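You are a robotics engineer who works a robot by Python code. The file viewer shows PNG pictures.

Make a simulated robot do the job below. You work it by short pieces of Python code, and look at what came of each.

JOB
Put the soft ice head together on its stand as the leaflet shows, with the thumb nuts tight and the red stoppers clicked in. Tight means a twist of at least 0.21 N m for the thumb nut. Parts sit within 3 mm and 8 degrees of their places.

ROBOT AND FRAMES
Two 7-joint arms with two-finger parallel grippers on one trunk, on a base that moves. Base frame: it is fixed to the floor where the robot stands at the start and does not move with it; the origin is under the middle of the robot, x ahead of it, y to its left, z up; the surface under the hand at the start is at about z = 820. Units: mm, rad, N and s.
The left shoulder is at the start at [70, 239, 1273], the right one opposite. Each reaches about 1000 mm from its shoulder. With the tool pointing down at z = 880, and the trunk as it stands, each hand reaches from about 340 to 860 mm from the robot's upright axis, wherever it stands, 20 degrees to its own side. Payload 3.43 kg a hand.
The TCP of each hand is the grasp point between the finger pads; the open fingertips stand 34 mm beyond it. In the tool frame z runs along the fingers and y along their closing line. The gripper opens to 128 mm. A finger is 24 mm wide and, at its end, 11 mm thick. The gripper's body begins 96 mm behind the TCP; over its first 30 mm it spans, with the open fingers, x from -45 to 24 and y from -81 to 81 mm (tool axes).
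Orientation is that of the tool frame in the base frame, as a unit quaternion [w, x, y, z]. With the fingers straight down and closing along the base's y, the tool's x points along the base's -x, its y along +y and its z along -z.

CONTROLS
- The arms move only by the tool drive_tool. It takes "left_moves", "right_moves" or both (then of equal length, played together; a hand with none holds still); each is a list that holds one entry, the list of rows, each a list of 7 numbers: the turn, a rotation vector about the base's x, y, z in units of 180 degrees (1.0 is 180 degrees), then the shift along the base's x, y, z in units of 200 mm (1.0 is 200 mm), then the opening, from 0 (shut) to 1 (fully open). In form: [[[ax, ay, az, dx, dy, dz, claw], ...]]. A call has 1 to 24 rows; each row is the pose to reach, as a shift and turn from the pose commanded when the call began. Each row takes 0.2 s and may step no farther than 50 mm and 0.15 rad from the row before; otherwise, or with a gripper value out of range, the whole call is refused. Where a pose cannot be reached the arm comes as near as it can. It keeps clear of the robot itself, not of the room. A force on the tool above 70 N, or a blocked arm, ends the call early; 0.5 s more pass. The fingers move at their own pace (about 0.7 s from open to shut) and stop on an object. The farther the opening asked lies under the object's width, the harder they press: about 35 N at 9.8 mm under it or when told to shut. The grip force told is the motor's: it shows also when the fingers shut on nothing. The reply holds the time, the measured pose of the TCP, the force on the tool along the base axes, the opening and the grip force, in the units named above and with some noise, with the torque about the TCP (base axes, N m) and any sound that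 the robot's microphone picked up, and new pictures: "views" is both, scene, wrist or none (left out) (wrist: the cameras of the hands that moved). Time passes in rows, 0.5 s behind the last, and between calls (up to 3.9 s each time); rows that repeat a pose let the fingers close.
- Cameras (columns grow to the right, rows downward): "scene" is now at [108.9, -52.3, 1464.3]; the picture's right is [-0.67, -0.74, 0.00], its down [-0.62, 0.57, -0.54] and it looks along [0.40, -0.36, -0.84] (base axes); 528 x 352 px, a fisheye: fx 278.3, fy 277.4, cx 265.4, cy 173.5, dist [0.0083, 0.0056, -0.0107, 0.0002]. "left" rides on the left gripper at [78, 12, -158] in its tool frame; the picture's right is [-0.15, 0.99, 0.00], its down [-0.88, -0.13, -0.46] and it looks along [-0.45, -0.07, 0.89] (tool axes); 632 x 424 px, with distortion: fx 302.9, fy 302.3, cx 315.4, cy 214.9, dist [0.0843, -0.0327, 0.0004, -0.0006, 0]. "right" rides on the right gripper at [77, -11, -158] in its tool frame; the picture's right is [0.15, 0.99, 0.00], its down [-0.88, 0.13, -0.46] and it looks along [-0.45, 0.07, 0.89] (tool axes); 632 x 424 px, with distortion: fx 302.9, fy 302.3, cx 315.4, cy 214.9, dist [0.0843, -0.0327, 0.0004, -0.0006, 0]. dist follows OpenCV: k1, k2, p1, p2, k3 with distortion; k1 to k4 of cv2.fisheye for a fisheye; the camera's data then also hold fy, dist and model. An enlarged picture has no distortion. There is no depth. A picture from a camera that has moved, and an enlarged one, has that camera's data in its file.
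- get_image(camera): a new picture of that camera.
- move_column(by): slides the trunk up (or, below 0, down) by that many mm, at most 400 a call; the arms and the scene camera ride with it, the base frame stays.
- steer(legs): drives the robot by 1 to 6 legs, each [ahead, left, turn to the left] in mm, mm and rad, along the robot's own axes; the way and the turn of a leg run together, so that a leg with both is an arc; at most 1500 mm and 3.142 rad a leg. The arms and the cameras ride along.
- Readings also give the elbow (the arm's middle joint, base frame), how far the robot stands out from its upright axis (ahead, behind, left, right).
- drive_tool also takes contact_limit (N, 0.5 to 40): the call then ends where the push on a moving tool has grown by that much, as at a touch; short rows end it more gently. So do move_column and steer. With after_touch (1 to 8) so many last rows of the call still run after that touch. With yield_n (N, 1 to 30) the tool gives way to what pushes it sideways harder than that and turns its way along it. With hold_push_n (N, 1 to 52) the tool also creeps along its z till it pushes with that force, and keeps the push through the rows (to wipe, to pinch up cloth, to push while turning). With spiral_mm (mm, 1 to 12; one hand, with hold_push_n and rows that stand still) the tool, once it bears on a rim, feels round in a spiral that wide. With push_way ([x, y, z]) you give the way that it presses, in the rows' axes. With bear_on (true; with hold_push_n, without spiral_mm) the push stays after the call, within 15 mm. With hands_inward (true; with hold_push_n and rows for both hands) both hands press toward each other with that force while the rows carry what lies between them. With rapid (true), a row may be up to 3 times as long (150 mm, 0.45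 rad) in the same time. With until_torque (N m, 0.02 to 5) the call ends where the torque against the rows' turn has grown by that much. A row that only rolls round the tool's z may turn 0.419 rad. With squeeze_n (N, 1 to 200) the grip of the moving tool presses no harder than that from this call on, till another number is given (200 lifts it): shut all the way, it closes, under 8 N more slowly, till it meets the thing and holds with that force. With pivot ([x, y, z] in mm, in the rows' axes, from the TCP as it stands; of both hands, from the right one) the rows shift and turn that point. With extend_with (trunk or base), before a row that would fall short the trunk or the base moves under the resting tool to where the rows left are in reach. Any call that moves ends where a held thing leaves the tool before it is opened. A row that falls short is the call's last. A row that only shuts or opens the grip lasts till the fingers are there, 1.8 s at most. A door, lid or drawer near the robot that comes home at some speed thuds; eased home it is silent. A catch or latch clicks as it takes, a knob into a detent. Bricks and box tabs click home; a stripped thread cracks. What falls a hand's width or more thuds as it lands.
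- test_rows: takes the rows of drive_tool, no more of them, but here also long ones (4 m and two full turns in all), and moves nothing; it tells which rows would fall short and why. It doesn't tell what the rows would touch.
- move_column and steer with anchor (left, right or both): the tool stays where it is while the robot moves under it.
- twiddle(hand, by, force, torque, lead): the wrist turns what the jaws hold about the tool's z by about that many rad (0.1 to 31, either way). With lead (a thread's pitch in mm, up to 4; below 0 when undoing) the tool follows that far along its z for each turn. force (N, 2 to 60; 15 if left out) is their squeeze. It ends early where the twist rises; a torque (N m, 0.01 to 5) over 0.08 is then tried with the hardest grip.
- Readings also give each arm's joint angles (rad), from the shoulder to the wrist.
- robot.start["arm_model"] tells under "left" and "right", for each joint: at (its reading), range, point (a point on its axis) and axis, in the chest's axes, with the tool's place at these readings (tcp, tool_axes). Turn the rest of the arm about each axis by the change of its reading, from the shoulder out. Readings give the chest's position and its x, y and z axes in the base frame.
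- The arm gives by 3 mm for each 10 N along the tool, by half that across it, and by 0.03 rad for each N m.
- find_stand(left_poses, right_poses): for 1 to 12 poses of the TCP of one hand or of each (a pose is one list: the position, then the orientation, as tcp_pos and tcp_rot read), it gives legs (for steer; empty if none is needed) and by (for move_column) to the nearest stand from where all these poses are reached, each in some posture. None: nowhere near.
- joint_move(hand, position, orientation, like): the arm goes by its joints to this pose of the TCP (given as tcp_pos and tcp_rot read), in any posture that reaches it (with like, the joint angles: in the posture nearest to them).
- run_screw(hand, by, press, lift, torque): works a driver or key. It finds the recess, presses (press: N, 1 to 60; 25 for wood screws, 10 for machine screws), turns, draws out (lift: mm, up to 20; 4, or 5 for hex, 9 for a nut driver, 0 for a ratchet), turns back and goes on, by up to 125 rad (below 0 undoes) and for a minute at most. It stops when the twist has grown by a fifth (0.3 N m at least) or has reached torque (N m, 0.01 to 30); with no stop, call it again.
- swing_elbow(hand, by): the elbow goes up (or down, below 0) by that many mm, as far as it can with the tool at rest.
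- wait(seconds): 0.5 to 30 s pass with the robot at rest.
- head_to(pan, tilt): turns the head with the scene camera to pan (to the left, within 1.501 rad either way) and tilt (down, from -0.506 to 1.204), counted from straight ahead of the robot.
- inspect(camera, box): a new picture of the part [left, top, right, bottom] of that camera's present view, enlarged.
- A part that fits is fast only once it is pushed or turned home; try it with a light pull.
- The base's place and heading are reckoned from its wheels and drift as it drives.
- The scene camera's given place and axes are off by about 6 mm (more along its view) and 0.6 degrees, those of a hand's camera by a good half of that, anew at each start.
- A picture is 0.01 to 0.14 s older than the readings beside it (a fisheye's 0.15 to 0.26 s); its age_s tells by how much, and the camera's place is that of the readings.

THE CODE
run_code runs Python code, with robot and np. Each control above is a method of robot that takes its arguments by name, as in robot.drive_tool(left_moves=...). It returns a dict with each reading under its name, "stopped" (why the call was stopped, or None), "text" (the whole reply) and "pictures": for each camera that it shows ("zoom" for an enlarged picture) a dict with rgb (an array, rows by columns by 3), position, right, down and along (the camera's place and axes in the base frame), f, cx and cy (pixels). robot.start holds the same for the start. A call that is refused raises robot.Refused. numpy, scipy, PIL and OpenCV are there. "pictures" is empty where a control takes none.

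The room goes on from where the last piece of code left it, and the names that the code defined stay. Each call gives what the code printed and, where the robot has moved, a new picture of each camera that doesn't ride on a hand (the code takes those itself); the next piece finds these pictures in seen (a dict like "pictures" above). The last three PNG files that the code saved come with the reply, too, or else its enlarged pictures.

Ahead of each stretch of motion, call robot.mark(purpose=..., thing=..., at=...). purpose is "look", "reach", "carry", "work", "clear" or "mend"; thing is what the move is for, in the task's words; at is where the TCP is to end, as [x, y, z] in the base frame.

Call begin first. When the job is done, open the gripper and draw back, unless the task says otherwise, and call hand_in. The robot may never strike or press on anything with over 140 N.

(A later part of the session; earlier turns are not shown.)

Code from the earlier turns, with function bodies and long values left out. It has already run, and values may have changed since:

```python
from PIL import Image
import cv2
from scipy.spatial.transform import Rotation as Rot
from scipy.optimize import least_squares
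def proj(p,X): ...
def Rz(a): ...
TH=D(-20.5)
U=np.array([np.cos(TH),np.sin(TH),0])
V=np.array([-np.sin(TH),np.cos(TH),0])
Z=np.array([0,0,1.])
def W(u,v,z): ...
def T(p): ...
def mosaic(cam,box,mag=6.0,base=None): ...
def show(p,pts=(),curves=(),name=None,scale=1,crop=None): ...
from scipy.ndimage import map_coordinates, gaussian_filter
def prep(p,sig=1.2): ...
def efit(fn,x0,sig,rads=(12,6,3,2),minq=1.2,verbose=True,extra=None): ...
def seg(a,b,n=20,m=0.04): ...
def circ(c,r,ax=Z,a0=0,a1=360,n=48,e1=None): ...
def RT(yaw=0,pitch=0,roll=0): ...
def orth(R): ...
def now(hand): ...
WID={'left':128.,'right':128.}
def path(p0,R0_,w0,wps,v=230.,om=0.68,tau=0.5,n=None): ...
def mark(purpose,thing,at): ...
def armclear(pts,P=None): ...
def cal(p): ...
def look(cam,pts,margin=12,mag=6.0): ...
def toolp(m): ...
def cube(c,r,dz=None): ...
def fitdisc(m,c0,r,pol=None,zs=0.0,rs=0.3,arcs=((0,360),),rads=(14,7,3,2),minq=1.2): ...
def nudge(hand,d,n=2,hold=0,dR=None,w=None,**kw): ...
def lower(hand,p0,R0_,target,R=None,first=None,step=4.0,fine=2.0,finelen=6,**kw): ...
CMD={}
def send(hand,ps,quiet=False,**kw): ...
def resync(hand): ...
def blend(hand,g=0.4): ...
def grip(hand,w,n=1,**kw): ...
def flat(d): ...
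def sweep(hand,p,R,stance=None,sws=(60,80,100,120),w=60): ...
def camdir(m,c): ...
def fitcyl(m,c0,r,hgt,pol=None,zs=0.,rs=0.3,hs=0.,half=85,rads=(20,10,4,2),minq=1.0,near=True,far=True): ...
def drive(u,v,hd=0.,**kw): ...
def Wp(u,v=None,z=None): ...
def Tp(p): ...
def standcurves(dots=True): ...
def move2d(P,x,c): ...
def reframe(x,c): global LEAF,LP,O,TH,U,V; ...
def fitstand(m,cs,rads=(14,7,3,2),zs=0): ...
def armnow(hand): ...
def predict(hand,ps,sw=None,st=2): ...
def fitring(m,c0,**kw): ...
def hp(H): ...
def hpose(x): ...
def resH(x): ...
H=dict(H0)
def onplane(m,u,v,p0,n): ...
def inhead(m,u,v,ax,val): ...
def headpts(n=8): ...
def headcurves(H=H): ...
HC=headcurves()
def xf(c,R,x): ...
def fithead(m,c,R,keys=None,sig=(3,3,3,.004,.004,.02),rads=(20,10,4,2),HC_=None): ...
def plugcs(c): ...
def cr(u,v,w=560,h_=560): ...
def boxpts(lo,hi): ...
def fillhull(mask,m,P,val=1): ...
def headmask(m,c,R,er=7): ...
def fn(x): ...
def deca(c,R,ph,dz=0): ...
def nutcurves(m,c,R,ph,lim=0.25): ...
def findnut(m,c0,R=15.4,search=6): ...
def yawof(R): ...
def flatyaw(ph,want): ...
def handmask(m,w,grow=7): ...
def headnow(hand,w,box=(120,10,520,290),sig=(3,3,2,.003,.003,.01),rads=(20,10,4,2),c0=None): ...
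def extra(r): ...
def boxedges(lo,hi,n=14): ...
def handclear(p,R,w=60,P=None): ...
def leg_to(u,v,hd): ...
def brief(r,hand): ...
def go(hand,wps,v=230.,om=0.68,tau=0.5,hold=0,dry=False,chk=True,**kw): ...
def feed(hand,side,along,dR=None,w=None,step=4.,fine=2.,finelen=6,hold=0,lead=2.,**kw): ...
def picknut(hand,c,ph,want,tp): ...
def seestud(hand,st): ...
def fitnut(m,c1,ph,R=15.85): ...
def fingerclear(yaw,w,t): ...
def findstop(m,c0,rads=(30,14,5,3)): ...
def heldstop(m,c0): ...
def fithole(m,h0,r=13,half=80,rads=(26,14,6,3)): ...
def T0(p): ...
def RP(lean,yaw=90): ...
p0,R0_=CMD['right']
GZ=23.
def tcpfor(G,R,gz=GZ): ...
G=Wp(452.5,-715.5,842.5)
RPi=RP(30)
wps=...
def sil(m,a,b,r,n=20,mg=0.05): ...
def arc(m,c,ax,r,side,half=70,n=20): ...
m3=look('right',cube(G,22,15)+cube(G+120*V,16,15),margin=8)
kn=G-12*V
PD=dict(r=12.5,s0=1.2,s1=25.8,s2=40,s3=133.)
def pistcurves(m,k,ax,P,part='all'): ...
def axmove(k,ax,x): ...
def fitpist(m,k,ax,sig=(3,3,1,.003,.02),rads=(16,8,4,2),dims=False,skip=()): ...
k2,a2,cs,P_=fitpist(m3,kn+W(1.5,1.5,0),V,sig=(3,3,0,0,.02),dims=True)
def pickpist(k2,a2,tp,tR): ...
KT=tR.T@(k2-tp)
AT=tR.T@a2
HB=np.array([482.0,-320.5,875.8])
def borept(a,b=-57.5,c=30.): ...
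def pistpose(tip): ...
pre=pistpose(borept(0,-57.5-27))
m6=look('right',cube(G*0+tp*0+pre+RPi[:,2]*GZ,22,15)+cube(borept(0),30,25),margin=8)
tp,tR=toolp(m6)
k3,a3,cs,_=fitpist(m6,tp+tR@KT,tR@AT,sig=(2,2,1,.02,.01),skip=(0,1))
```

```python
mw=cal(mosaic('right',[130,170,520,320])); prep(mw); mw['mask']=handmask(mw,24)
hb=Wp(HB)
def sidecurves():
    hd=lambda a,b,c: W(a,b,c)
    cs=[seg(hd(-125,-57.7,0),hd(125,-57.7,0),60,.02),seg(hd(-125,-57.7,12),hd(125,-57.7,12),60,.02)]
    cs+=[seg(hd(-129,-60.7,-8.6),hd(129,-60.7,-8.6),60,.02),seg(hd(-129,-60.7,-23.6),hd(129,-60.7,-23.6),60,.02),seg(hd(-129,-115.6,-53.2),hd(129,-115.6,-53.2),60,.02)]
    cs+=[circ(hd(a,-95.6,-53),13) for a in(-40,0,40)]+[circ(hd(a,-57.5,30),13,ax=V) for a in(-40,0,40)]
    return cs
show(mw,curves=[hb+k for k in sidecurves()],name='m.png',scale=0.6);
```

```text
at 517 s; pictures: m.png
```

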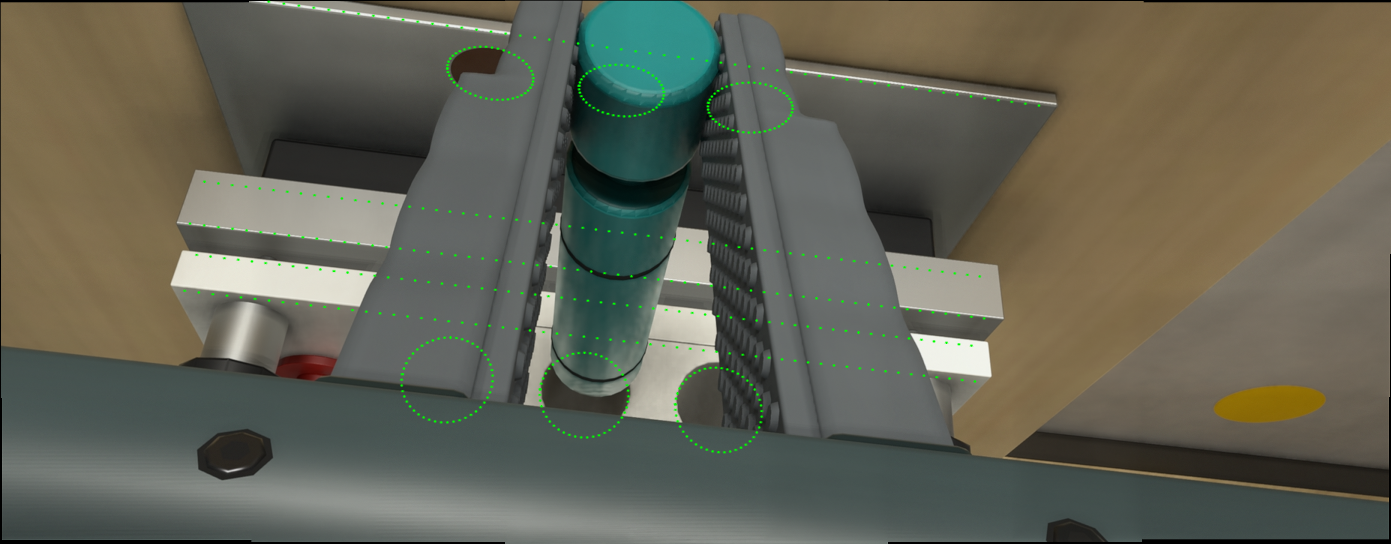

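```python
s=1/0.6
pp={(124.7,-57.7,0):(183,251),(124.7,-57.7,12):(171,286),(-124.7,-57.7,0):(987,343),(-124.7,-57.7,12):(991,376)}
def sidecs(x=None):
    hd=lambda a,b,c: W(a,b,c); x=np.zeros(4) if x is None else x
    cs=[seg(hd(-124.7,-57.7,0),hd(124.7,-57.7,0),70,.02),seg(hd(-124.7,-57.7,12),hd(124.7,-57.7,12),70,.02)]
    cs+=[seg(hd(k*(124.7+x[2]),-57.7,0),hd(k*(124.7+x[2]),-57.7,12),10,.1) for k in(-1,1)]
    cs+=[circ(hd(a,-57.5,30+x[0]),12.9+x[1],ax=V,n=80) for a in(-40,0,40)]
    return cs
def sidemask(m,k,ax):
    tp,tR=toolp(m); fm=np.zeros(m['rgb'].shape[:2],np.uint8)
    for sy in(-1,1):
        fillhull(fm,m,tp+boxpts((-12.5,sy*11.3,-10),(12.5,sy*24,35))@tR.T); fillhull(fm,m,tp+boxpts((-13,sy*11.3,-96),(13,sy*29.5,-8))@tR.T)
    fillhull(fm,m,tp+boxpts((-45,-85,-130),(25,85,-95))@tR.T); fillhull(fm,m,np.vstack([circ(k,12.6,ax=ax),circ(k+133*ax,12.6,ax=ax)]))
    return cv2.dilate(fm,np.ones((9,9),np.uint8))==0
mw['mask']=sidemask(mw,k3,a3)
def r0(x):
    c,R=xf(hb,np.eye(3),x); return np.r_[(proj(mw,c+np.array([W(*k) for k in pp])@R.T)-np.array(list(pp.values()))*s).ravel()/1.5,x/[3,3,3,.003,.003,.02]]
x0=least_squares(r0,np.zeros(6),x_scale='jac').x; print(x0*[1,1,1,1e3,1e3,1e3])
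def fn(x):
    c,R=xf(hb,np.eye(3),x); return [(mw,c+k@R.T) for k in sidecs(x[6:])]
x=efit(fn,np.r_[x0,0,0,0],[2,1.5,2,.003,.003,.01,1,.3,.1],rads=(6,4,3)); print(x*[1,1,1,1e3,1e3,1e3,1,1,1],efit.sd*[1,1,1,1e3,1e3,1e3,1,1,1],efit.per)
hc3,Rh3=xf(hb,np.eye(3),x); bore=hc3+Rh3@W(0,-57.5,30+x[6]); tip=k3+134.5*a3
print('bore',Tp(bore),'tip',Tp(tip),'b axis',T(Rh3@V)*1e3)
show(mw,curves=[k[1] for k in fn(x)],name='m.png',crop=(250,380,1750,760),scale=1);
```

```text
[-0.68 -0.11 -1.3   0.38 -0.7   7.81]
edges 71 of 400 median px 0.12
[-0.57 -0.84 -1.07  1.13 -0.17  7.56 -0.21 -0.01  0.01] [0.06 0.25 0.21 2.91 1.58 3.34 0.2  0.22 0.09] [(18, 70), (15, 70), (10, 10), (9, 10), (14, 80), (5, 80), (0, 80)]
bore [ 481.86 -378.88  904.46] tip [ 480.77 -405.45  905.02] b axis [ -7.56 999.97   1.13]
at 517 s; pictures: m.png
```

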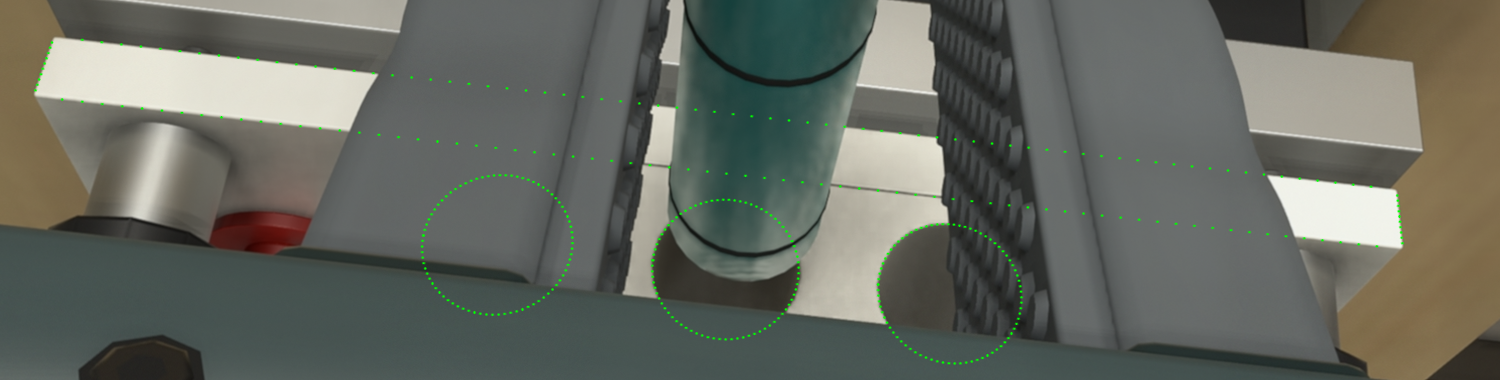

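```python
bax=Rz(0.004)@V
r=feed('right',W(0.3,0,0),bax*112,dR=-0.004*U-0.007*Z,step=5,fine=5,lead=4,contact_limit=8)
```

```text
right t=522.0 tcp [ 480.6 -426.6  926.7] F [ 1.4 -1.3 -0.6] M [-0.09 -0.02 -0.07] w 24.1 g 35.4
   at [ 482.3 -426.8  926.2]
at 522 s; pictures: scene
```

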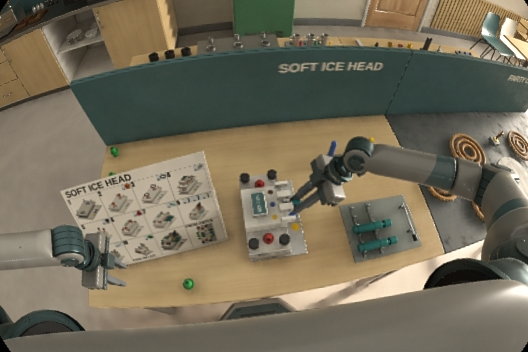

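```python
m8,hc1,Rh1,cs=headnow('right',24,box=(150,120,500,310),c0=Wp(481.5,-321.3,875)); tp,tR=toolp(m8)
k4,a4,cs2,_=fitpist(m8,tp+tR@KT,Rh1[:,1],sig=(2,2,1,.002,.002),skip=(0,1,2,3,6))
print('knob end in head',Rh1.T@(k4-hc1))
show(m8,curves=cs+[cs2[4],cs2[5]],name='m.png',scale=0.6);
```

```text
edges 13 of 392 median px 0.12
head [ 481.99 -325.59  875.68] yaw 0.42 tilt mrad [ 0.04 -0.32] sd [0.1  0.2  0.18 2.59 1.81 2.77]
edges 25 of 40 median px 0.14
piston knob end [ 482.51 -426.68  905.9 ] axis mrad [-7.28  0.21]  [(12, 20), (13, 20)]
knob end in head [  -0.23 -101.08   30.25]
Traceback (most recent call last):
  File "code106", line 5, in <module>
    show(m8,curves=cs+[cs2[4],cs2[5]],name='m.png',scale=0.6);
                       ~~~^^^
IndexError: list index out of range
at 522 s; pictures: 819_zoom.png, 820_zoom.png, 821_zoom.png
```

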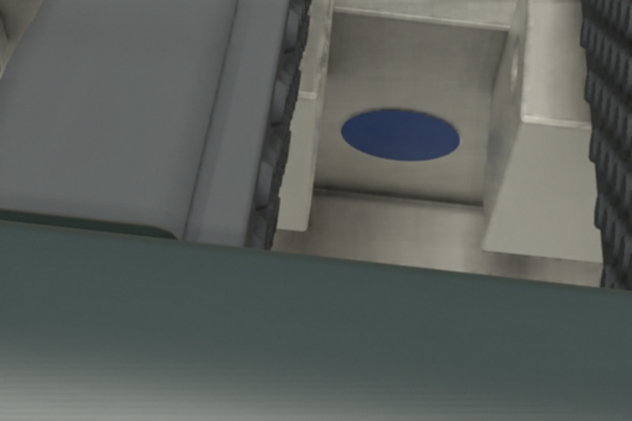

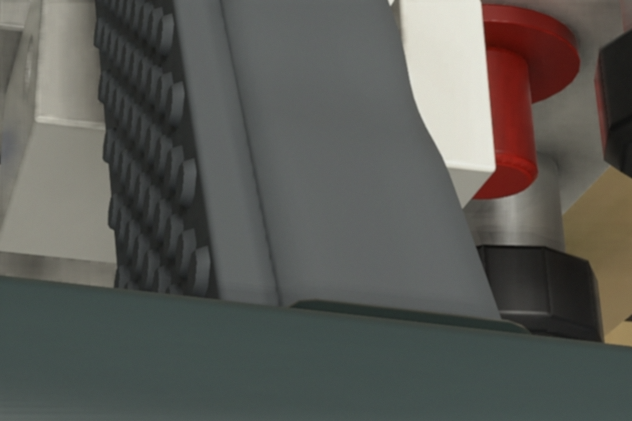

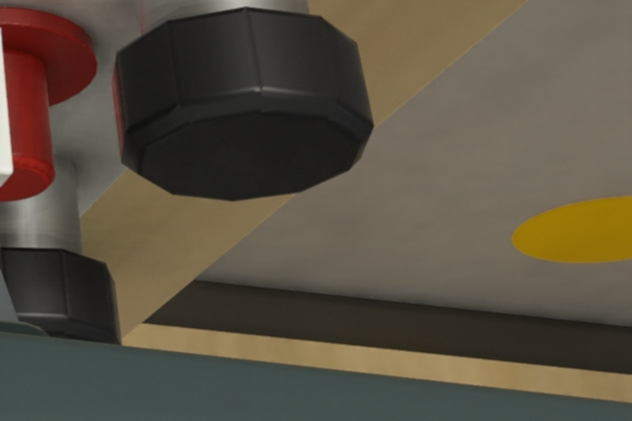

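```python
HC2=dict(HC)
for i,k in enumerate(sidecs()[:4]): HC2['side%d'%i]=T(k)
for a in(-1,1): HC2['lugf%d'%a]=seg([a*11,H['gb0'],48.3],[a*11,H['gb0'],68],8,.1); HC2['lugg%d'%a]=seg([a*59.5,H['gb0'],48.3],[a*59.5,H['gb0'],68],8,.1)
HC2['bodyf']=seg([-9,-57.5,48.3],[9,-57.5,48.3],8)
m8['mask']=sidemask(m8,k4,a4)
keys=['dot1','side0','side1','side2','side3','bodyf','g1f','g2f','g0f','g3f','g1b','g2b']
hc1,Rh1,cs=fithead(m8,Wp(481.8,-321.5,875.2),Rz(TH+0.006),keys=keys,sig=(2,3,2,.003,.003,.004),rads=(20,10,4,2),HC_=HC2); print(efit.per)
print('knob end in head',Rh1.T@(k4-hc1))
show(m8,curves=cs+cs2,name='m.png',scale=0.65);
```

```text
edges 88 of 228 median px 0.05
head [ 482.53 -321.08  876.29] yaw 0.33 tilt mrad [-0.64  0.71] sd [0.38 0.5  0.54 2.77 1.93 2.58]
[(0, 24), (45, 70), (28, 70), (9, 10), (0, 10), (0, 8), (0, 6), (0, 6), (0, 6), (6, 6), (0, 6), (0, 6)]
knob end in head [  -0.61 -105.62   29.54]
at 522 s; pictures: m.png
```

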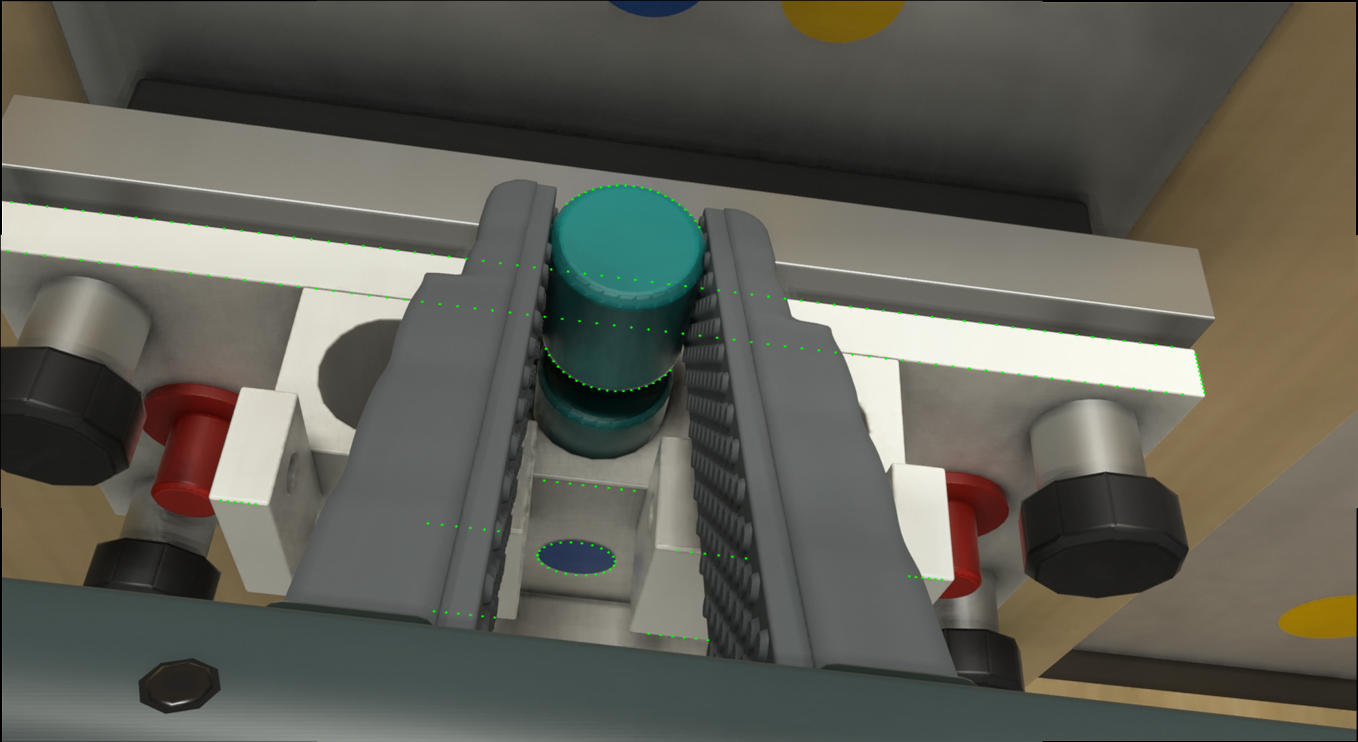

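```python
r=feed('right',[0,0,0],bax*7.5,step=1.5,fine=1.5,lead=1.5,hold=2,contact_limit=4)
def seated(a,c0=None):
    m8=cal(mosaic('right',[150,120,500,310])); tp,tR=toolp(m8); prep(m8)
    k4,a4,cs2,_=fitpist(m8,tp+tR@KT,bax,sig=(2,2,1,.002,.002),skip=(0,1,2,3,6),rads=(14,8,4,2))
    m8['mask']=sidemask(m8,k4,a4)
    # the piston lies in its bore: start the head from it
    guess=k4-W(a,-100,29.8)
    hc1,Rh1,cs=fithead(m8,Wp(Tp(guess)[0],-321.3,guess[2]),Rz(TH+0.006),keys=['dot0','dot1','dot2','side0','side1','side2','side3','g1f','g2f','g0f','g3f','lugg1','lugg-1'],sig=(1,3,1,.003,.003,.004),rads=(16,8,4,2),HC_=HC2)
    kh=Rh1.T@(k4-hc1); print('knob end in head',kh,efit.per); return m8,kh,cs+cs2
m8,kh,cs=seated(0); show(m8,curves=cs,name='m.png',scale=0.5);
```

```text
right t=523.5 tcp [ 480.8 -419.9  926.8] F [ 2.5 -1.4 -1.7] M [-0.06 -0.05 -0.06] w 24.1 g 35.1
   at [ 481.2 -419.5  926.3]
edges 32 of 40 median px 0.10
piston knob end [ 481.47 -419.41  906.03] axis mrad [-4.1  -0.06]  [(16, 20), (16, 20)]
edges 95 of 272 median px 0.09
head [ 481.83 -320.62  876.68] yaw 0.39 tilt mrad [-0.81 -1.59] sd [0.1  0.19 0.23 1.48 1.31 1.74]
knob end in head [ -1.01 -98.75  29.5 ] [(0, 24), (0, 24), (0, 24), (42, 70), (28, 70), (9, 10), (0, 10), (1, 6), (0, 6), (2, 6), (5, 6), (8, 8), (0, 8)]
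at 524 s; pictures: scene, m.png
```

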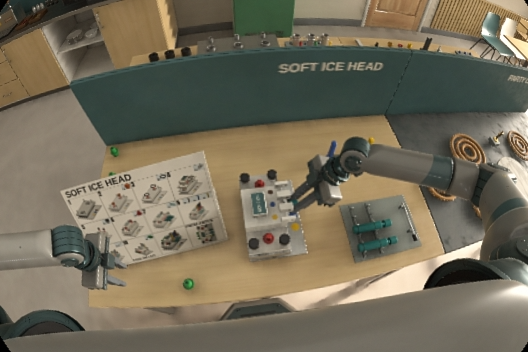

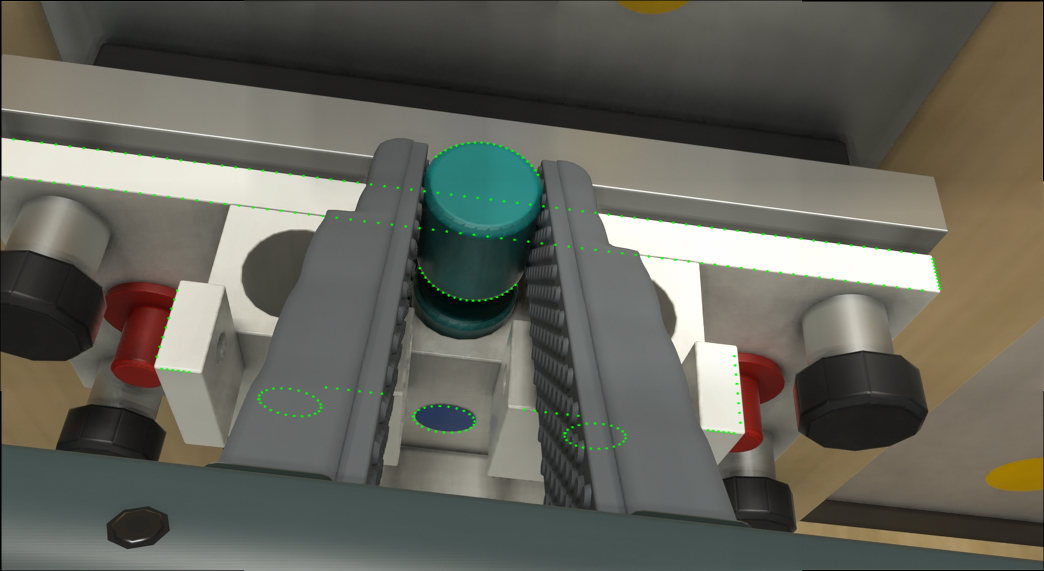

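```python
r=feed('right',W(0.3,0,0.3),-bax*1.4,lead=1.4,hold=1)
m8,kh,cs=seated(0)
```

```text
right t=524.0 tcp [ 480.9 -420.1  927.1] F [ 1.5  0.2 -2.6] M [-0.1  -0.02 -0.08] w 24.1 g 35.2
   at [ 481.2 -419.7  926.6]
edges 29 of 40 median px 0.08
piston knob end [ 481.45 -419.7   906.39] axis mrad [-3.97 -0.06]  [(14, 20), (15, 20)]
edges 84 of 272 median px 0.11
head [ 481.82 -320.8   876.8 ] yaw 0.34 tilt mrad [-1.38 -1.91] sd [0.11 0.21 0.26 1.87 1.49 1.94]
knob end in head [ -0.9  -98.84  29.78] [(0, 24), (0, 24), (0, 24), (40, 70), (27, 70), (8, 10), (0, 10), (0, 6), (0, 6), (0, 6), (3, 6), (6, 8), (0, 8)]
at 524 s; pictures: scene, 848_zoom.png, 849_zoom.png, 850_zoom.png
```

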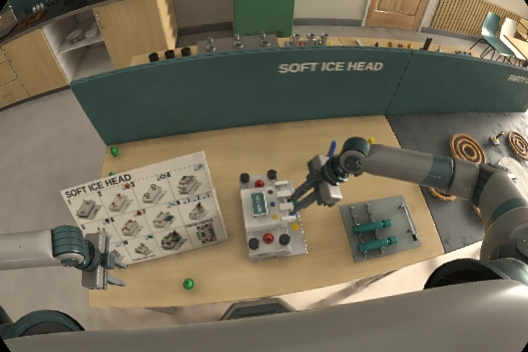

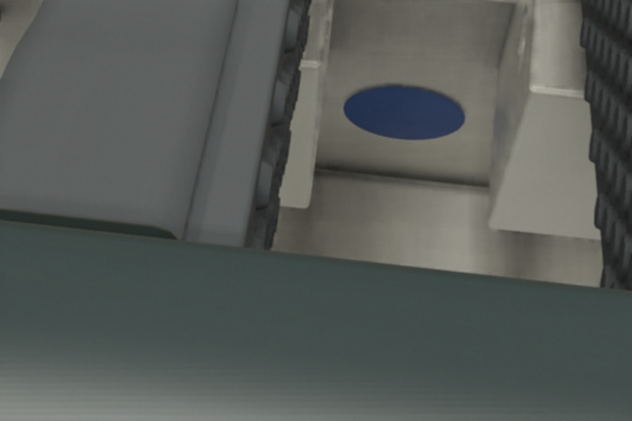

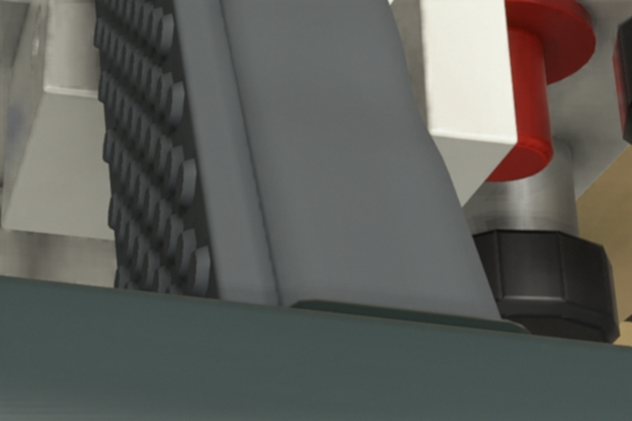

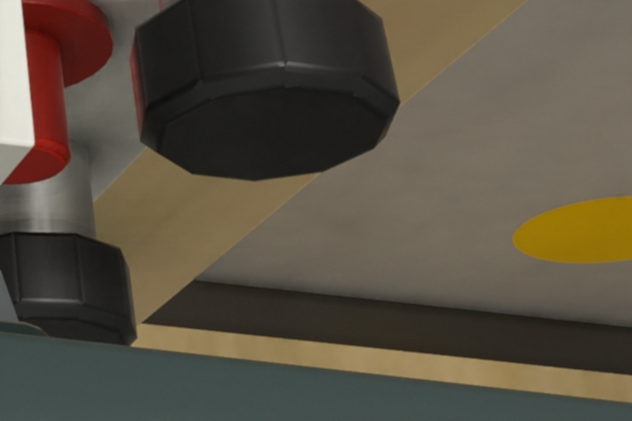

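```python
def tiny(): Image.fromarray(np.zeros((8,8,3),np.uint8)).save('none.png')
r=feed('right',[0,0,0],-bax*1.2,lead=1.2,hold=1)
m8,kh,cs=seated(0)
def leavepist(G):
    p0,R0_=CMD['right']; tp,tR=now('right')
    mark('clear','piston',tp-tR[:,2]*45)
    send('right',[(p0,R0_,30)],quiet=True)
    mark('reach','next piston',tcpfor(G,RPi))
    r=go('right',[(p0+W(0,-35,30),RPi,30,160),(tcpfor(G,RPi,GZ+90)+W(0,25,0),RPi,38),(tcpfor(G,RPi,GZ+32),RPi,38,140)])
    m3=look('right',cube(G,22,15)+cube(G+120*V,16,15),margin=8); tp,tR=toolp(m3)
    k2,a2,cs,_=fitpist(m3,G-11*V,Rz(0.007)@V,sig=(3,3,0,0,.02),rads=(24,12,5,2)); show(m3,curves=cs,name='m.png',scale=0.6)
    return k2,a2,tp,tR
k2,a2,tp,tR=leavepist(Wp(394,-714,842.5))
```

```text
right t=525.2 tcp [ 481.9 -422.2  926.5] F [ 1.6  0.6 -1. ] M [-0.04 -0.07 -0.12] w 24.1 g 34.9
   at [ 482.  -423.1  926.2]
edges 34 of 40 median px 0.11
piston knob end [ 482.18 -422.96  905.96] axis mrad [-4.02 -0.05]  [(16, 20), (18, 20)]
edges 94 of 272 median px 0.10
head [ 482.87 -322.39  877.23] yaw -0.03 tilt mrad [-5.06 -5.86] sd [0.06 0.09 0.09 1.   0.55 0.72]
knob end in head [  -0.48 -100.4    29.33] [(0, 24), (0, 24), (0, 24), (44, 70), (26, 70), (8, 10), (0, 10), (1, 6), (0, 6), (0, 6), (3, 6), (6, 8), (6, 8)]
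right t=529.6 tcp [ 391.7 -740.4  891. ] F [ 0.3 -0.6  0. ] M [-0.02 -0.02  0.  ] w 37.8 g 0.0
   at [ 392.  -741.   891.5] off [-2.   0.5  1.4] rot mrad [-0.7  2.4 -0.2] q [ 0.44  1.32 -1.24  1.58  1.98 -0.77 -1.75]
edges 77 of 160 median px 0.31
piston knob end [ 393.34 -725.53  842.5 ] axis mrad [-8.52  0.  ]  [(1, 10), (8, 10), (22, 40), (23, 40), (12, 20), (10, 20), (1, 20)]
at 530 s; pictures: scene, m.png
```

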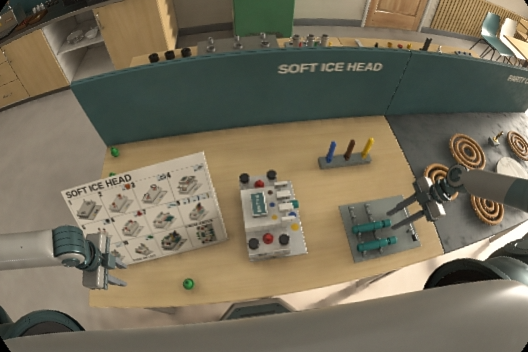

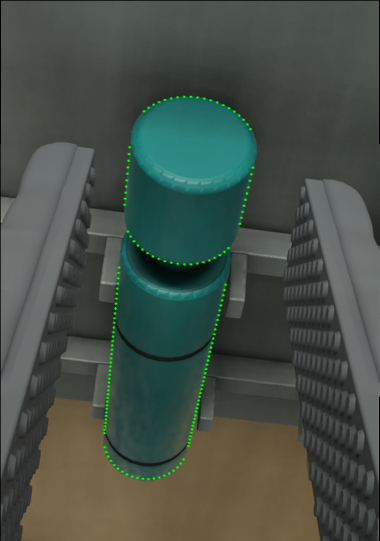

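```python
HB=np.array([481.8,-321.2,875.8])
def bringpist(a,k2,a2,tp,tR):
    global KT,AT
    pickpist(k2,a2,tp,tR)
    tp,tR=now('right'); KT=tR.T@(k2-tp); AT=tR.T@a2
    Rn=Rot.from_rotvec(-0.003*U-0.004*Z).as_matrix()@RPi
    pre=pistpose(borept(a,-57.5-30))
    mark('carry','piston',pistpose(borept(a,34)))
    go('right',[(tp+[0,0,45],RPi,10,150),(pre+W(-5,-50,8),Rn,10),(pre,Rn,10,100)])
    mw=cal(mosaic('right',[130,140,520,320])); prep(mw); tp,tR=toolp(mw)
    k3,a3,cs,_=fitpist(mw,tp+tR@KT,tR@AT,sig=(2,2,1,.02,.01),skip=(0,1))
    mw['mask']=sidemask(mw,k3,a3); hb=Wp(HB)
    def fn(x):
        c,R=xf(hb,np.eye(3),x); return [(mw,c+k@R.T) for k in sidecs([-0.2,0,0])]
    x=efit(fn,[0,0,-0.7,0,0,.006],[2,1.5,2,.003,.003,.005],rads=(14,8,4,3)); print(x*[1,1,1,1e3,1e3,1e3],efit.per)
    hc3,Rh3=xf(hb,np.eye(3),x); bore=hc3+Rh3@W(a,-57.5,29.8); tip=k3+134.5*a3
    print('bore',Tp(bore),'tip',Tp(tip),'b axis',T(Rh3@V)*1e3)
    show(mw,curves=[k[1] for k in fn(x)]+cs,name='m.png',scale=0.55)
    return bore,Rh3@V,k3,a3,tp
bore,bx,k3,a3,tp=bringpist(40,k2,a2,tp,tR)
```

```text
right t=531.3 tcp [ 394.4 -724.7  860.6] F [-0.9  0.6  0.1] M [-0.02  0.   -0.01] w 24.0 g 35.4
right t=534.1 tcp [ 520.7 -543.4  927.2] F [1.1 0.6 0. ] M [-0.06 -0.02  0.01] w 24.0 g 35.0
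   at [ 521.  -543.7  926.8] off [-0.8  0.   1.1] rot mrad [ 3.3 -2.6  3.2] q [ 0.75  1.   -1.31  1.7   1.56 -0.89 -1.09]
edges 92 of 140 median px 0.22
piston knob end [ 521.28 -543.37  907.63] axis mrad [-9.42  7.25]  [(26, 40), (24, 40), (8, 20), (18, 20), (16, 20)]
edges 56 of 400 median px 0.15
[-0.57 -0.25  0.65  0.52  0.86  8.9 ] [(17, 70), (15, 70), (8, 10), (10, 10), (0, 80), (5, 80), (1, 80)]
bore [ 521.77 -378.61  906.19] tip [ 520.01 -408.88  908.61] b axis [ -8.9  999.96   0.52]
at 534 s; pictures: scene, m.png
```

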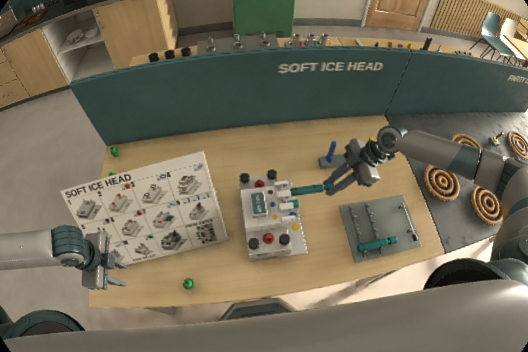

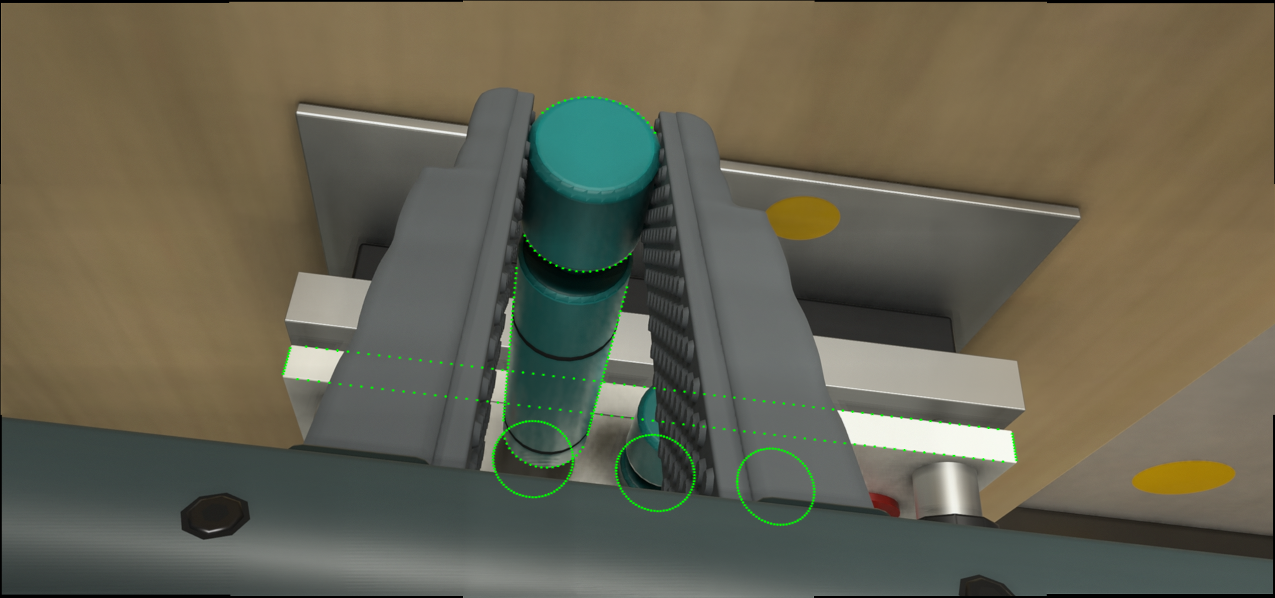

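```python
def slidepist(a,bore,bx,k3,a3,tp):
    dR=np.cross(a3,bx)*0.8; Rr=Rot.from_rotvec(dR).as_matrix(); tip=tp+Rr@(k3+134.5*a3-tp); d=bore-tip; L=d@bx; side=d-bx*L
    tot=L+(134.5-42.6); print('side',T(side),'dR',T(dR)*1e3,'total',tot)
    r=feed('right',side,bax*(tot-4.5),dR=dR,step=5,fine=5,lead=4,contact_limit=8)
    if r['stopped']: return None
    m8,kh,cs=seated(a); rest=-100.1-kh[1]
    if 0.7<rest<8:
        r=feed('right',[0,0,0],bax*rest,step=2,fine=2,lead=2,hold=1,contact_limit=5); m8,kh,cs=seated(a)
    show(m8,curves=cs,name='m.png',scale=0.45); return kh
kh=slidepist(40,bore,bx,k3,a3,tp)
```

```text
side [ 1.97  0.02 -1.71] dR [-5.39 -0.05 -0.42] total 122.2534379543752
right t=540.0 tcp [ 523.2 -424.9  924.4] F [-0.4 -0.1  1.1] M [0.17 0.01 0.  ] w 24.0 g 35.1
   at [ 521.8 -423.3  924.3]
edges 30 of 40 median px 0.13
piston knob end [ 521.99 -423.45  905.41] axis mrad [-4.03 -0.06]  [(14, 20), (16, 20)]
edges 80 of 272 median px 0.07
head [ 480.97 -320.04  876.58] yaw 0.28 tilt mrad [-1.81 -3.15] sd [0.08 0.12 0.16 1.25 1.63 2.19]
knob end in head [  40.57 -103.52   29.08] [(0, 24), (0, 24), (0, 24), (34, 70), (21, 70), (0, 10), (10, 10), (3, 6), (1, 6), (4, 6), (0, 6), (0, 8), (7, 8)]
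right t=540.8 tcp [ 521.1 -422.6  924.3] F [-0.7 -0.5  2.1] M [0.21 0.   0.01] w 24.0 g 35.2
   at [ 522.  -421.5  924.2]
edges 31 of 40 median px 0.10
piston knob end [ 522.17 -421.67  905.35] axis mrad [-4.08 -0.08]  [(16, 20), (15, 20)]
edges 77 of 272 median px 0.07
head [ 481.38 -320.72  876.51] yaw 0.24 tilt mrad [-1.34 -2.06] sd [0.09 0.13 0.17 1.31 1.73 2.29]
knob end in head [  40.4  -101.07   28.99] [(0, 24), (0, 24), (0, 24), (33, 70), (23, 70), (0, 10), (7, 10), (5, 6), (0, 6), (4, 6), (0, 6), (0, 8), (5, 8)]
at 541 s; pictures: scene, m.png
```

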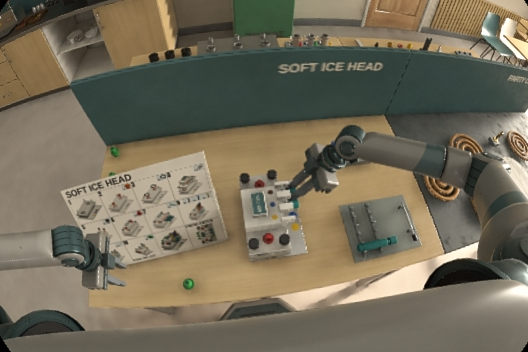

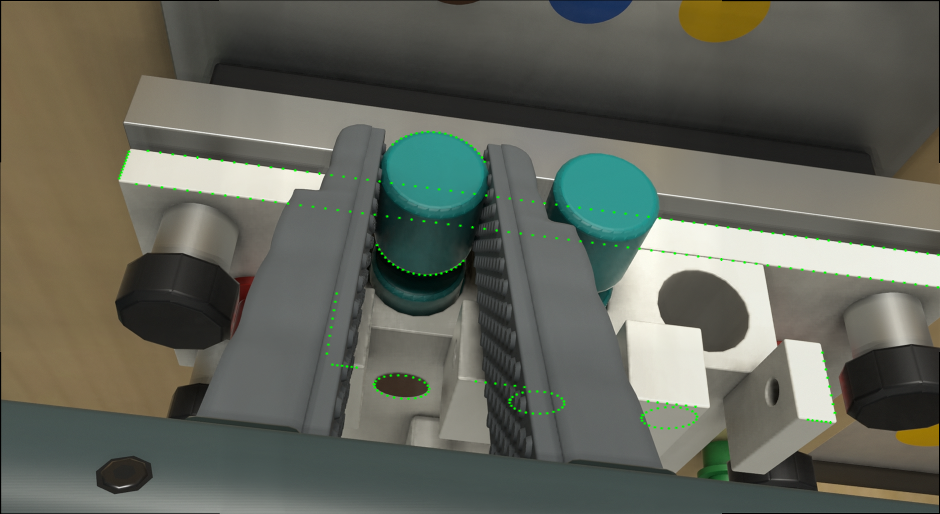

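```python
r=feed('right',W(0,0,0.4),bax*1.2,lead=1.2,hold=1)
m8,kh,cs=seated(40)
def leavepist(G,w=28.5):
    p0,R0_=CMD['right']; tp,tR=now('right')
    mark('clear','piston',tp+W(0,-10,38))
    send('right',[(p0,R0_,w)],quiet=True)
    if G is None: return
    mark('reach','next piston',tcpfor(G,RPi))
    r=go('right',[(p0+W(0,-12,38),RPi,w,110),(p0+W(-20,-90,42),RPi,w+4),(tcpfor(G,RPi,GZ+90)+W(0,25,0),RPi,38),(tcpfor(G,RPi,GZ+32),RPi,38,140)])
    m3=look('right',cube(G,22,15)+cube(G+120*V,16,15),margin=8); tp,tR=toolp(m3)
    k2,a2,cs,_=fitpist(m3,G-11*V,Rz(0.007)@V,sig=(3,3,0,0,.02),rads=(24,12,5,2)); show(m3,curves=cs,name='m.png',scale=0.6)
    return k2,a2,tp,tR
k2,a2,tp,tR=leavepist(Wp(333.5,-714.5,842.5))
```

```text
right t=541.4 tcp [ 522.  -420.5  924.5] F [-0.1 -0.3  0.1] M [0.1  0.01 0.01] w 24.0 g 35.5
   at [ 522.3 -420.4  925.1]
edges 28 of 40 median px 0.08
piston knob end [ 522.46 -420.71  906.22] axis mrad [-3.94 -0.08]  [(14, 20), (14, 20)]
edges 84 of 272 median px 0.08
head [ 481.5  -321.37  877.21] yaw 0.24 tilt mrad [-1.11 -2.76] sd [0.08 0.12 0.16 1.38 1.73 2.26]
knob end in head [ 40.57 -99.43  29.24] [(0, 24), (0, 24), (0, 24), (36, 70), (25, 70), (0, 10), (9, 10), (2, 6), (0, 6), (4, 6), (0, 6), (0, 8), (8, 8)]
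right t=546.5 tcp [ 333.9 -741.4  890.4] F [1.6 0.1 0.2] M [-0.03  0.02 -0.02] w 38.1 g 0.1
   at [ 333.7 -741.4  890.8] off [0.2 0.6 0.6] rot mrad [-0.8 -0.6 -2.1] q [ 0.39  1.41 -1.33  1.69  2.04 -0.63 -1.82]
edges 91 of 160 median px 0.32
piston knob end [ 332.86 -724.93  842.5 ] axis mrad [-5.67  0.  ]  [(8, 10), (3, 10), (22, 40), (24, 40), (12, 20), (15, 20), (7, 20)]
at 546 s; pictures: scene, m.png
```

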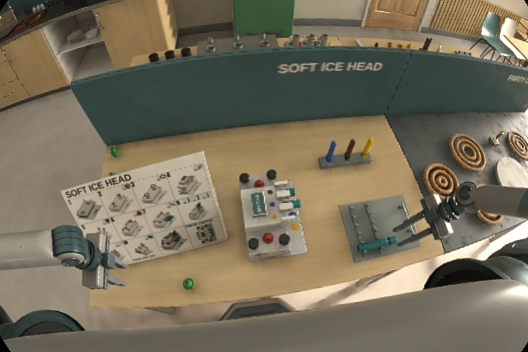

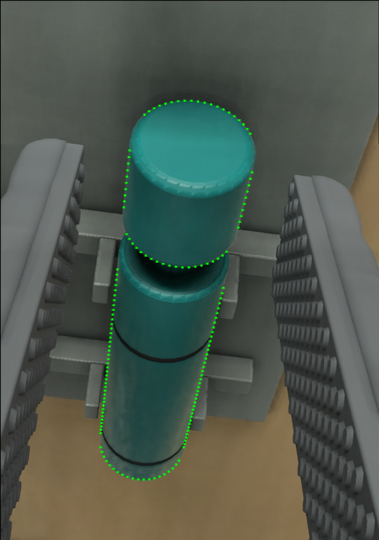

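```python
bore,bx,k3,a3,tp=bringpist(-40,k2,a2,tp,tR)
```

```text
right t=548.2 tcp [ 334.  -725.8  860.8] F [-0.7 -0.2 -0.9] M [-0.05 -0.02 -0.01] w 24.0 g 35.2
right t=550.8 tcp [ 441.8 -544.2  925.7] F [ 0.7 -0.5 -0.2] M [-0.07 -0.02  0.01] w 24.0 g 35.0
   at [ 440.7 -541.6  925.8] off [-1.1  2.1  0.1] rot mrad [5.2 2.1 0.9] q [ 0.69  1.12 -1.39  1.91  1.45 -0.77 -0.96]
edges 81 of 140 median px 0.13
piston knob end [ 440.9  -541.81  907.01] axis mrad [-6.2   4.37]  [(27, 40), (21, 40), (8, 20), (14, 20), (11, 20)]
edges 53 of 400 median px 0.18
[-0.67  1.7  -0.06  1.03  1.65  5.97] [(19, 70), (17, 70), (0, 10), (10, 10), (4, 80), (0, 80), (3, 80)]
bore [ 441.52 -377.27  905.55] tip [ 440.07 -407.31  907.6 ] b axis [ -5.97 999.98   1.03]
at 551 s; pictures: scene, m.png
```

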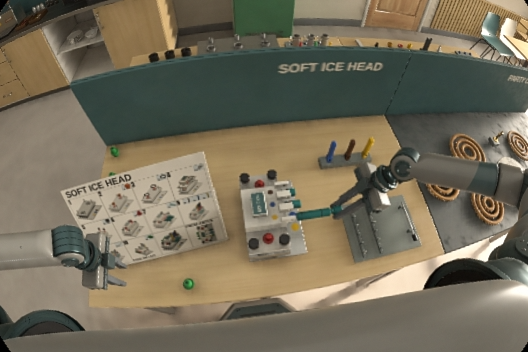

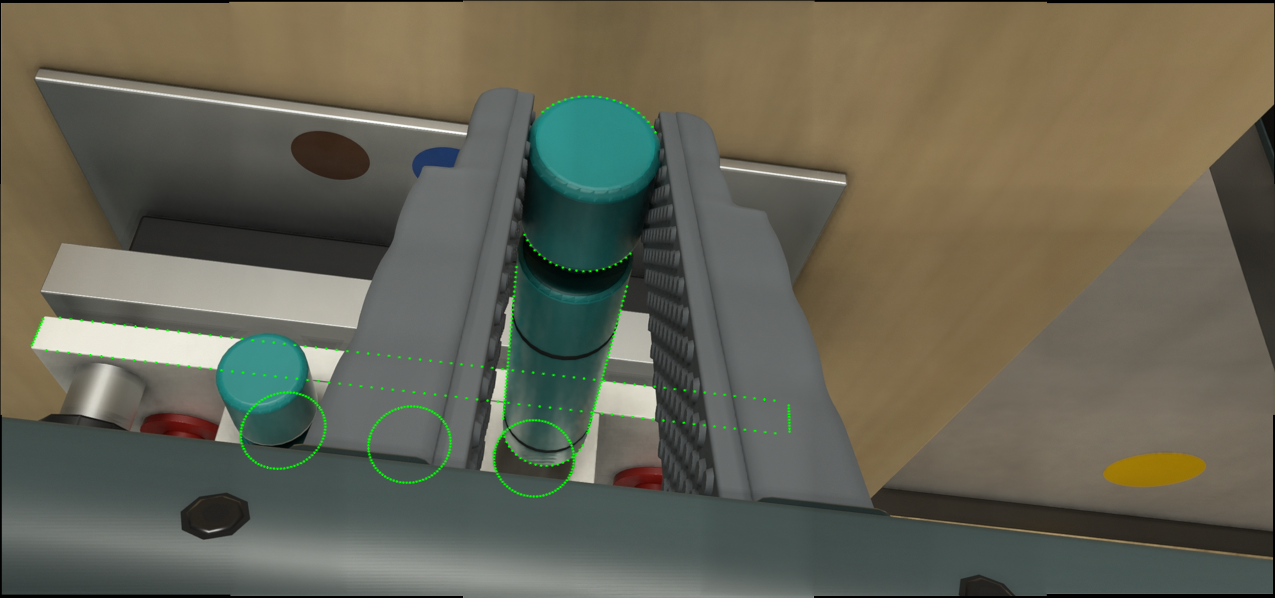

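```python
def slidepist(a,bore,bx,k3,a3,tp):
    dR=np.cross(a3,bx)*0.6; Rr=Rot.from_rotvec(dR).as_matrix(); tip=tp+Rr@(k3+134.5*a3-tp); d=bore-tip; L=d@bx; side=d-bx*L+0.4*Z
    tot=L+(134.5-42.6); print('side',T(side),'dR',T(dR)*1e3,'total',tot)
    r=feed('right',side,bax*(tot-4.5),dR=dR,step=5,fine=5,lead=4,contact_limit=8)
    if r['stopped']: return None
    m8,kh,cs=seated(a); rest=-99.7-kh[1]
    if 0.7<rest<8:
        r=feed('right',[0,0,0],bax*rest,step=2,fine=2,lead=2,hold=1,contact_limit=5); m8,kh,cs=seated(a)
    show(m8,curves=cs,name='m.png',scale=0.45); return kh
kh=slidepist(-40,bore,bx,k3,a3,tp)
```

```text
side [ 1.62  0.01 -1.41] dR [-2.01 -0.01 -0.14] total 121.9677746863766
right t=556.0 tcp [ 442.8 -425.4  925.5] F [-1.5 -1.   0.5] M [-0.03  0.05  0.04] w 24.0 g 35.3
   at [ 441.5 -424.4  924.6]
edges 32 of 40 median px 0.13
piston knob end [ 441.66 -424.83  905.7 ] axis mrad [-4.05 -0.01]  [(15, 20), (17, 20)]
edges 45 of 272 median px 0.09
head [ 480.61 -319.58  875.68] yaw 0.35 tilt mrad [0.28 0.93] sd [0.06 0.12 0.12 1.   1.58 2.25]
knob end in head [ -39.58 -105.04   29.91] [(0, 24), (0, 24), (5, 24), (17, 70), (8, 70), (8, 10), (0, 10), (0, 6), (5, 6), (2, 6), (0, 6), (0, 8), (0, 8)]
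right t=557.4 tcp [ 442.7 -419.6  924.6] F [-0.7  0.1  1.4] M [0.11 0.01 0.03] w 24.0 g 34.8
   at [ 443.1 -419.4  923.2]
edges 33 of 40 median px 0.09
piston knob end [ 443.31 -419.82  904.43] axis mrad [-4.17  0.  ]  [(16, 20), (17, 20)]
edges 45 of 272 median px 0.09
head [ 482.35 -320.33  874.76] yaw 0.38 tilt mrad [0.13 1.07] sd [0.06 0.11 0.12 1.19 1.76 2.38]
knob end in head [-39.71 -99.26  29.55] [(0, 24), (0, 24), (5, 24), (20, 70), (8, 70), (8, 10), (0, 10), (0, 6), (4, 6), (0, 6), (0, 6), (0, 8), (0, 8)]
at 557 s; pictures: scene, m.png
```

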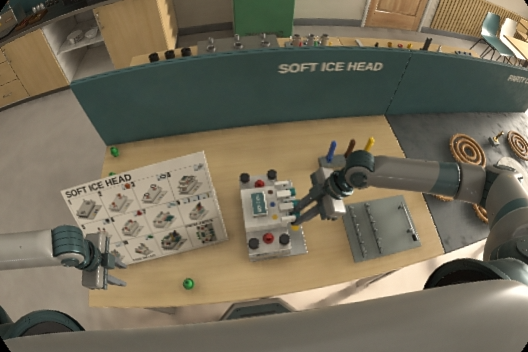

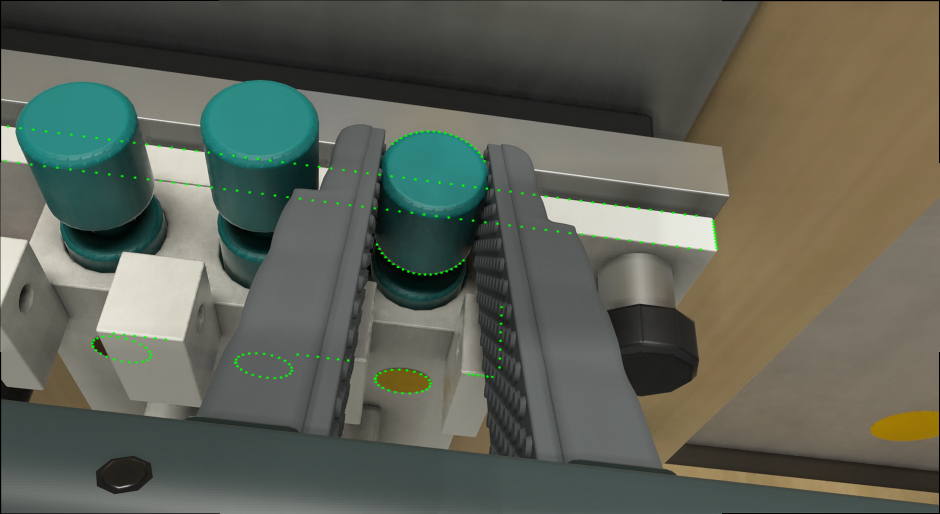

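```python
def fitknob(m,hc,Rh,a,b0=-100.,srch=(-16,6),arcs=(1,1)):
    """piston in its bore: only its depth is free"""
    prep(m); ax=Rh[:,1]; best=None
    def cs(b,da=0,dc=0):
        k=hc+Rh@[a+da,b,29.7+dc]; o=[]
        if arcs[0]: o.append(arc(m,k+1.2*ax,ax,12.55,-1,55))
        if arcs[1]: o.append(arc(m,k+24.9*ax,ax,12.55,1,50))
        return o
    for b in np.arange(b0+srch[0],b0+srch[1],0.25):
        sc=0
        for c in cs(b):
            uv=proj(m,c); tg=np.gradient(uv,axis=0); tg/=np.linalg.norm(tg,axis=1,keepdims=True); n=np.stack([tg[:,1],-tg[:,0]],1)
            g=prep(m); f=lambda q: np.stack([map_coordinates(g[...,i],q.T[::-1],order=1) for i in range(3)],-1)
            sc+=np.minimum(np.linalg.norm(f(uv+2.5*n)-f(uv-2.5*n),axis=1),40).mean()
        if best is None or sc>best[0]: best=(sc,b)
    return best[1],cs(best[1])
m8=cal(mosaic('right',[150,120,500,310])); tp,tR=toolp(m8); m8['mask']=sidemask(m8,tp+tR@KT,bax)
hc1,Rh1,cs=fithead(m8,Wp(482.35,-320.33,874.76),Rz(TH+0.006),keys=['dot0','side0','side1','side2','side3','g2f','g2b','g2-','g2+','g3f'],sig=(1,2,1,.003,.003,.004),rads=(8,4,2),HC_=HC2); del m8['mask']
for a in(40,0,-40):
    b,c2=fitknob(m8,hc1,Rh1,a,arcs=(1,a!=0)); cs+=c2; print(a,b)
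    if a==0: bmid=b
show(m8,curves=cs,name='m.png',scale=0.5)
p0,R0_=CMD['right']; mark('clear','piston',tp+W(0,-30,45))
send('right',[(p0-0.3*U,R0_,28.8)],quiet=True)
r=send('right',[(p0+W(-0.5,-b_,z_),R0_,28.8) for b_,z_ in((0,4),(0,10),(0.5,16),(3,21),(9,27),(18,35),(28,42),(34,45))])
```

```text
edges 51 of 222 median px 0.06
head [ 482.43 -320.48  874.98] yaw 0.30 tilt mrad [-1.18 -0.19] sd [0.09 0.17 0.19 1.4  1.27 1.71]
40 -100.25
0 -108.5
-40 -99.25
right t=560.1 tcp [ 443.  -454.1  968.6] F [ 0.5 -0.2  0. ] M [ 0.05 -0.01 -0.02] w 28.8 g 0.1
at 560 s; pictures: scene, m.png
```

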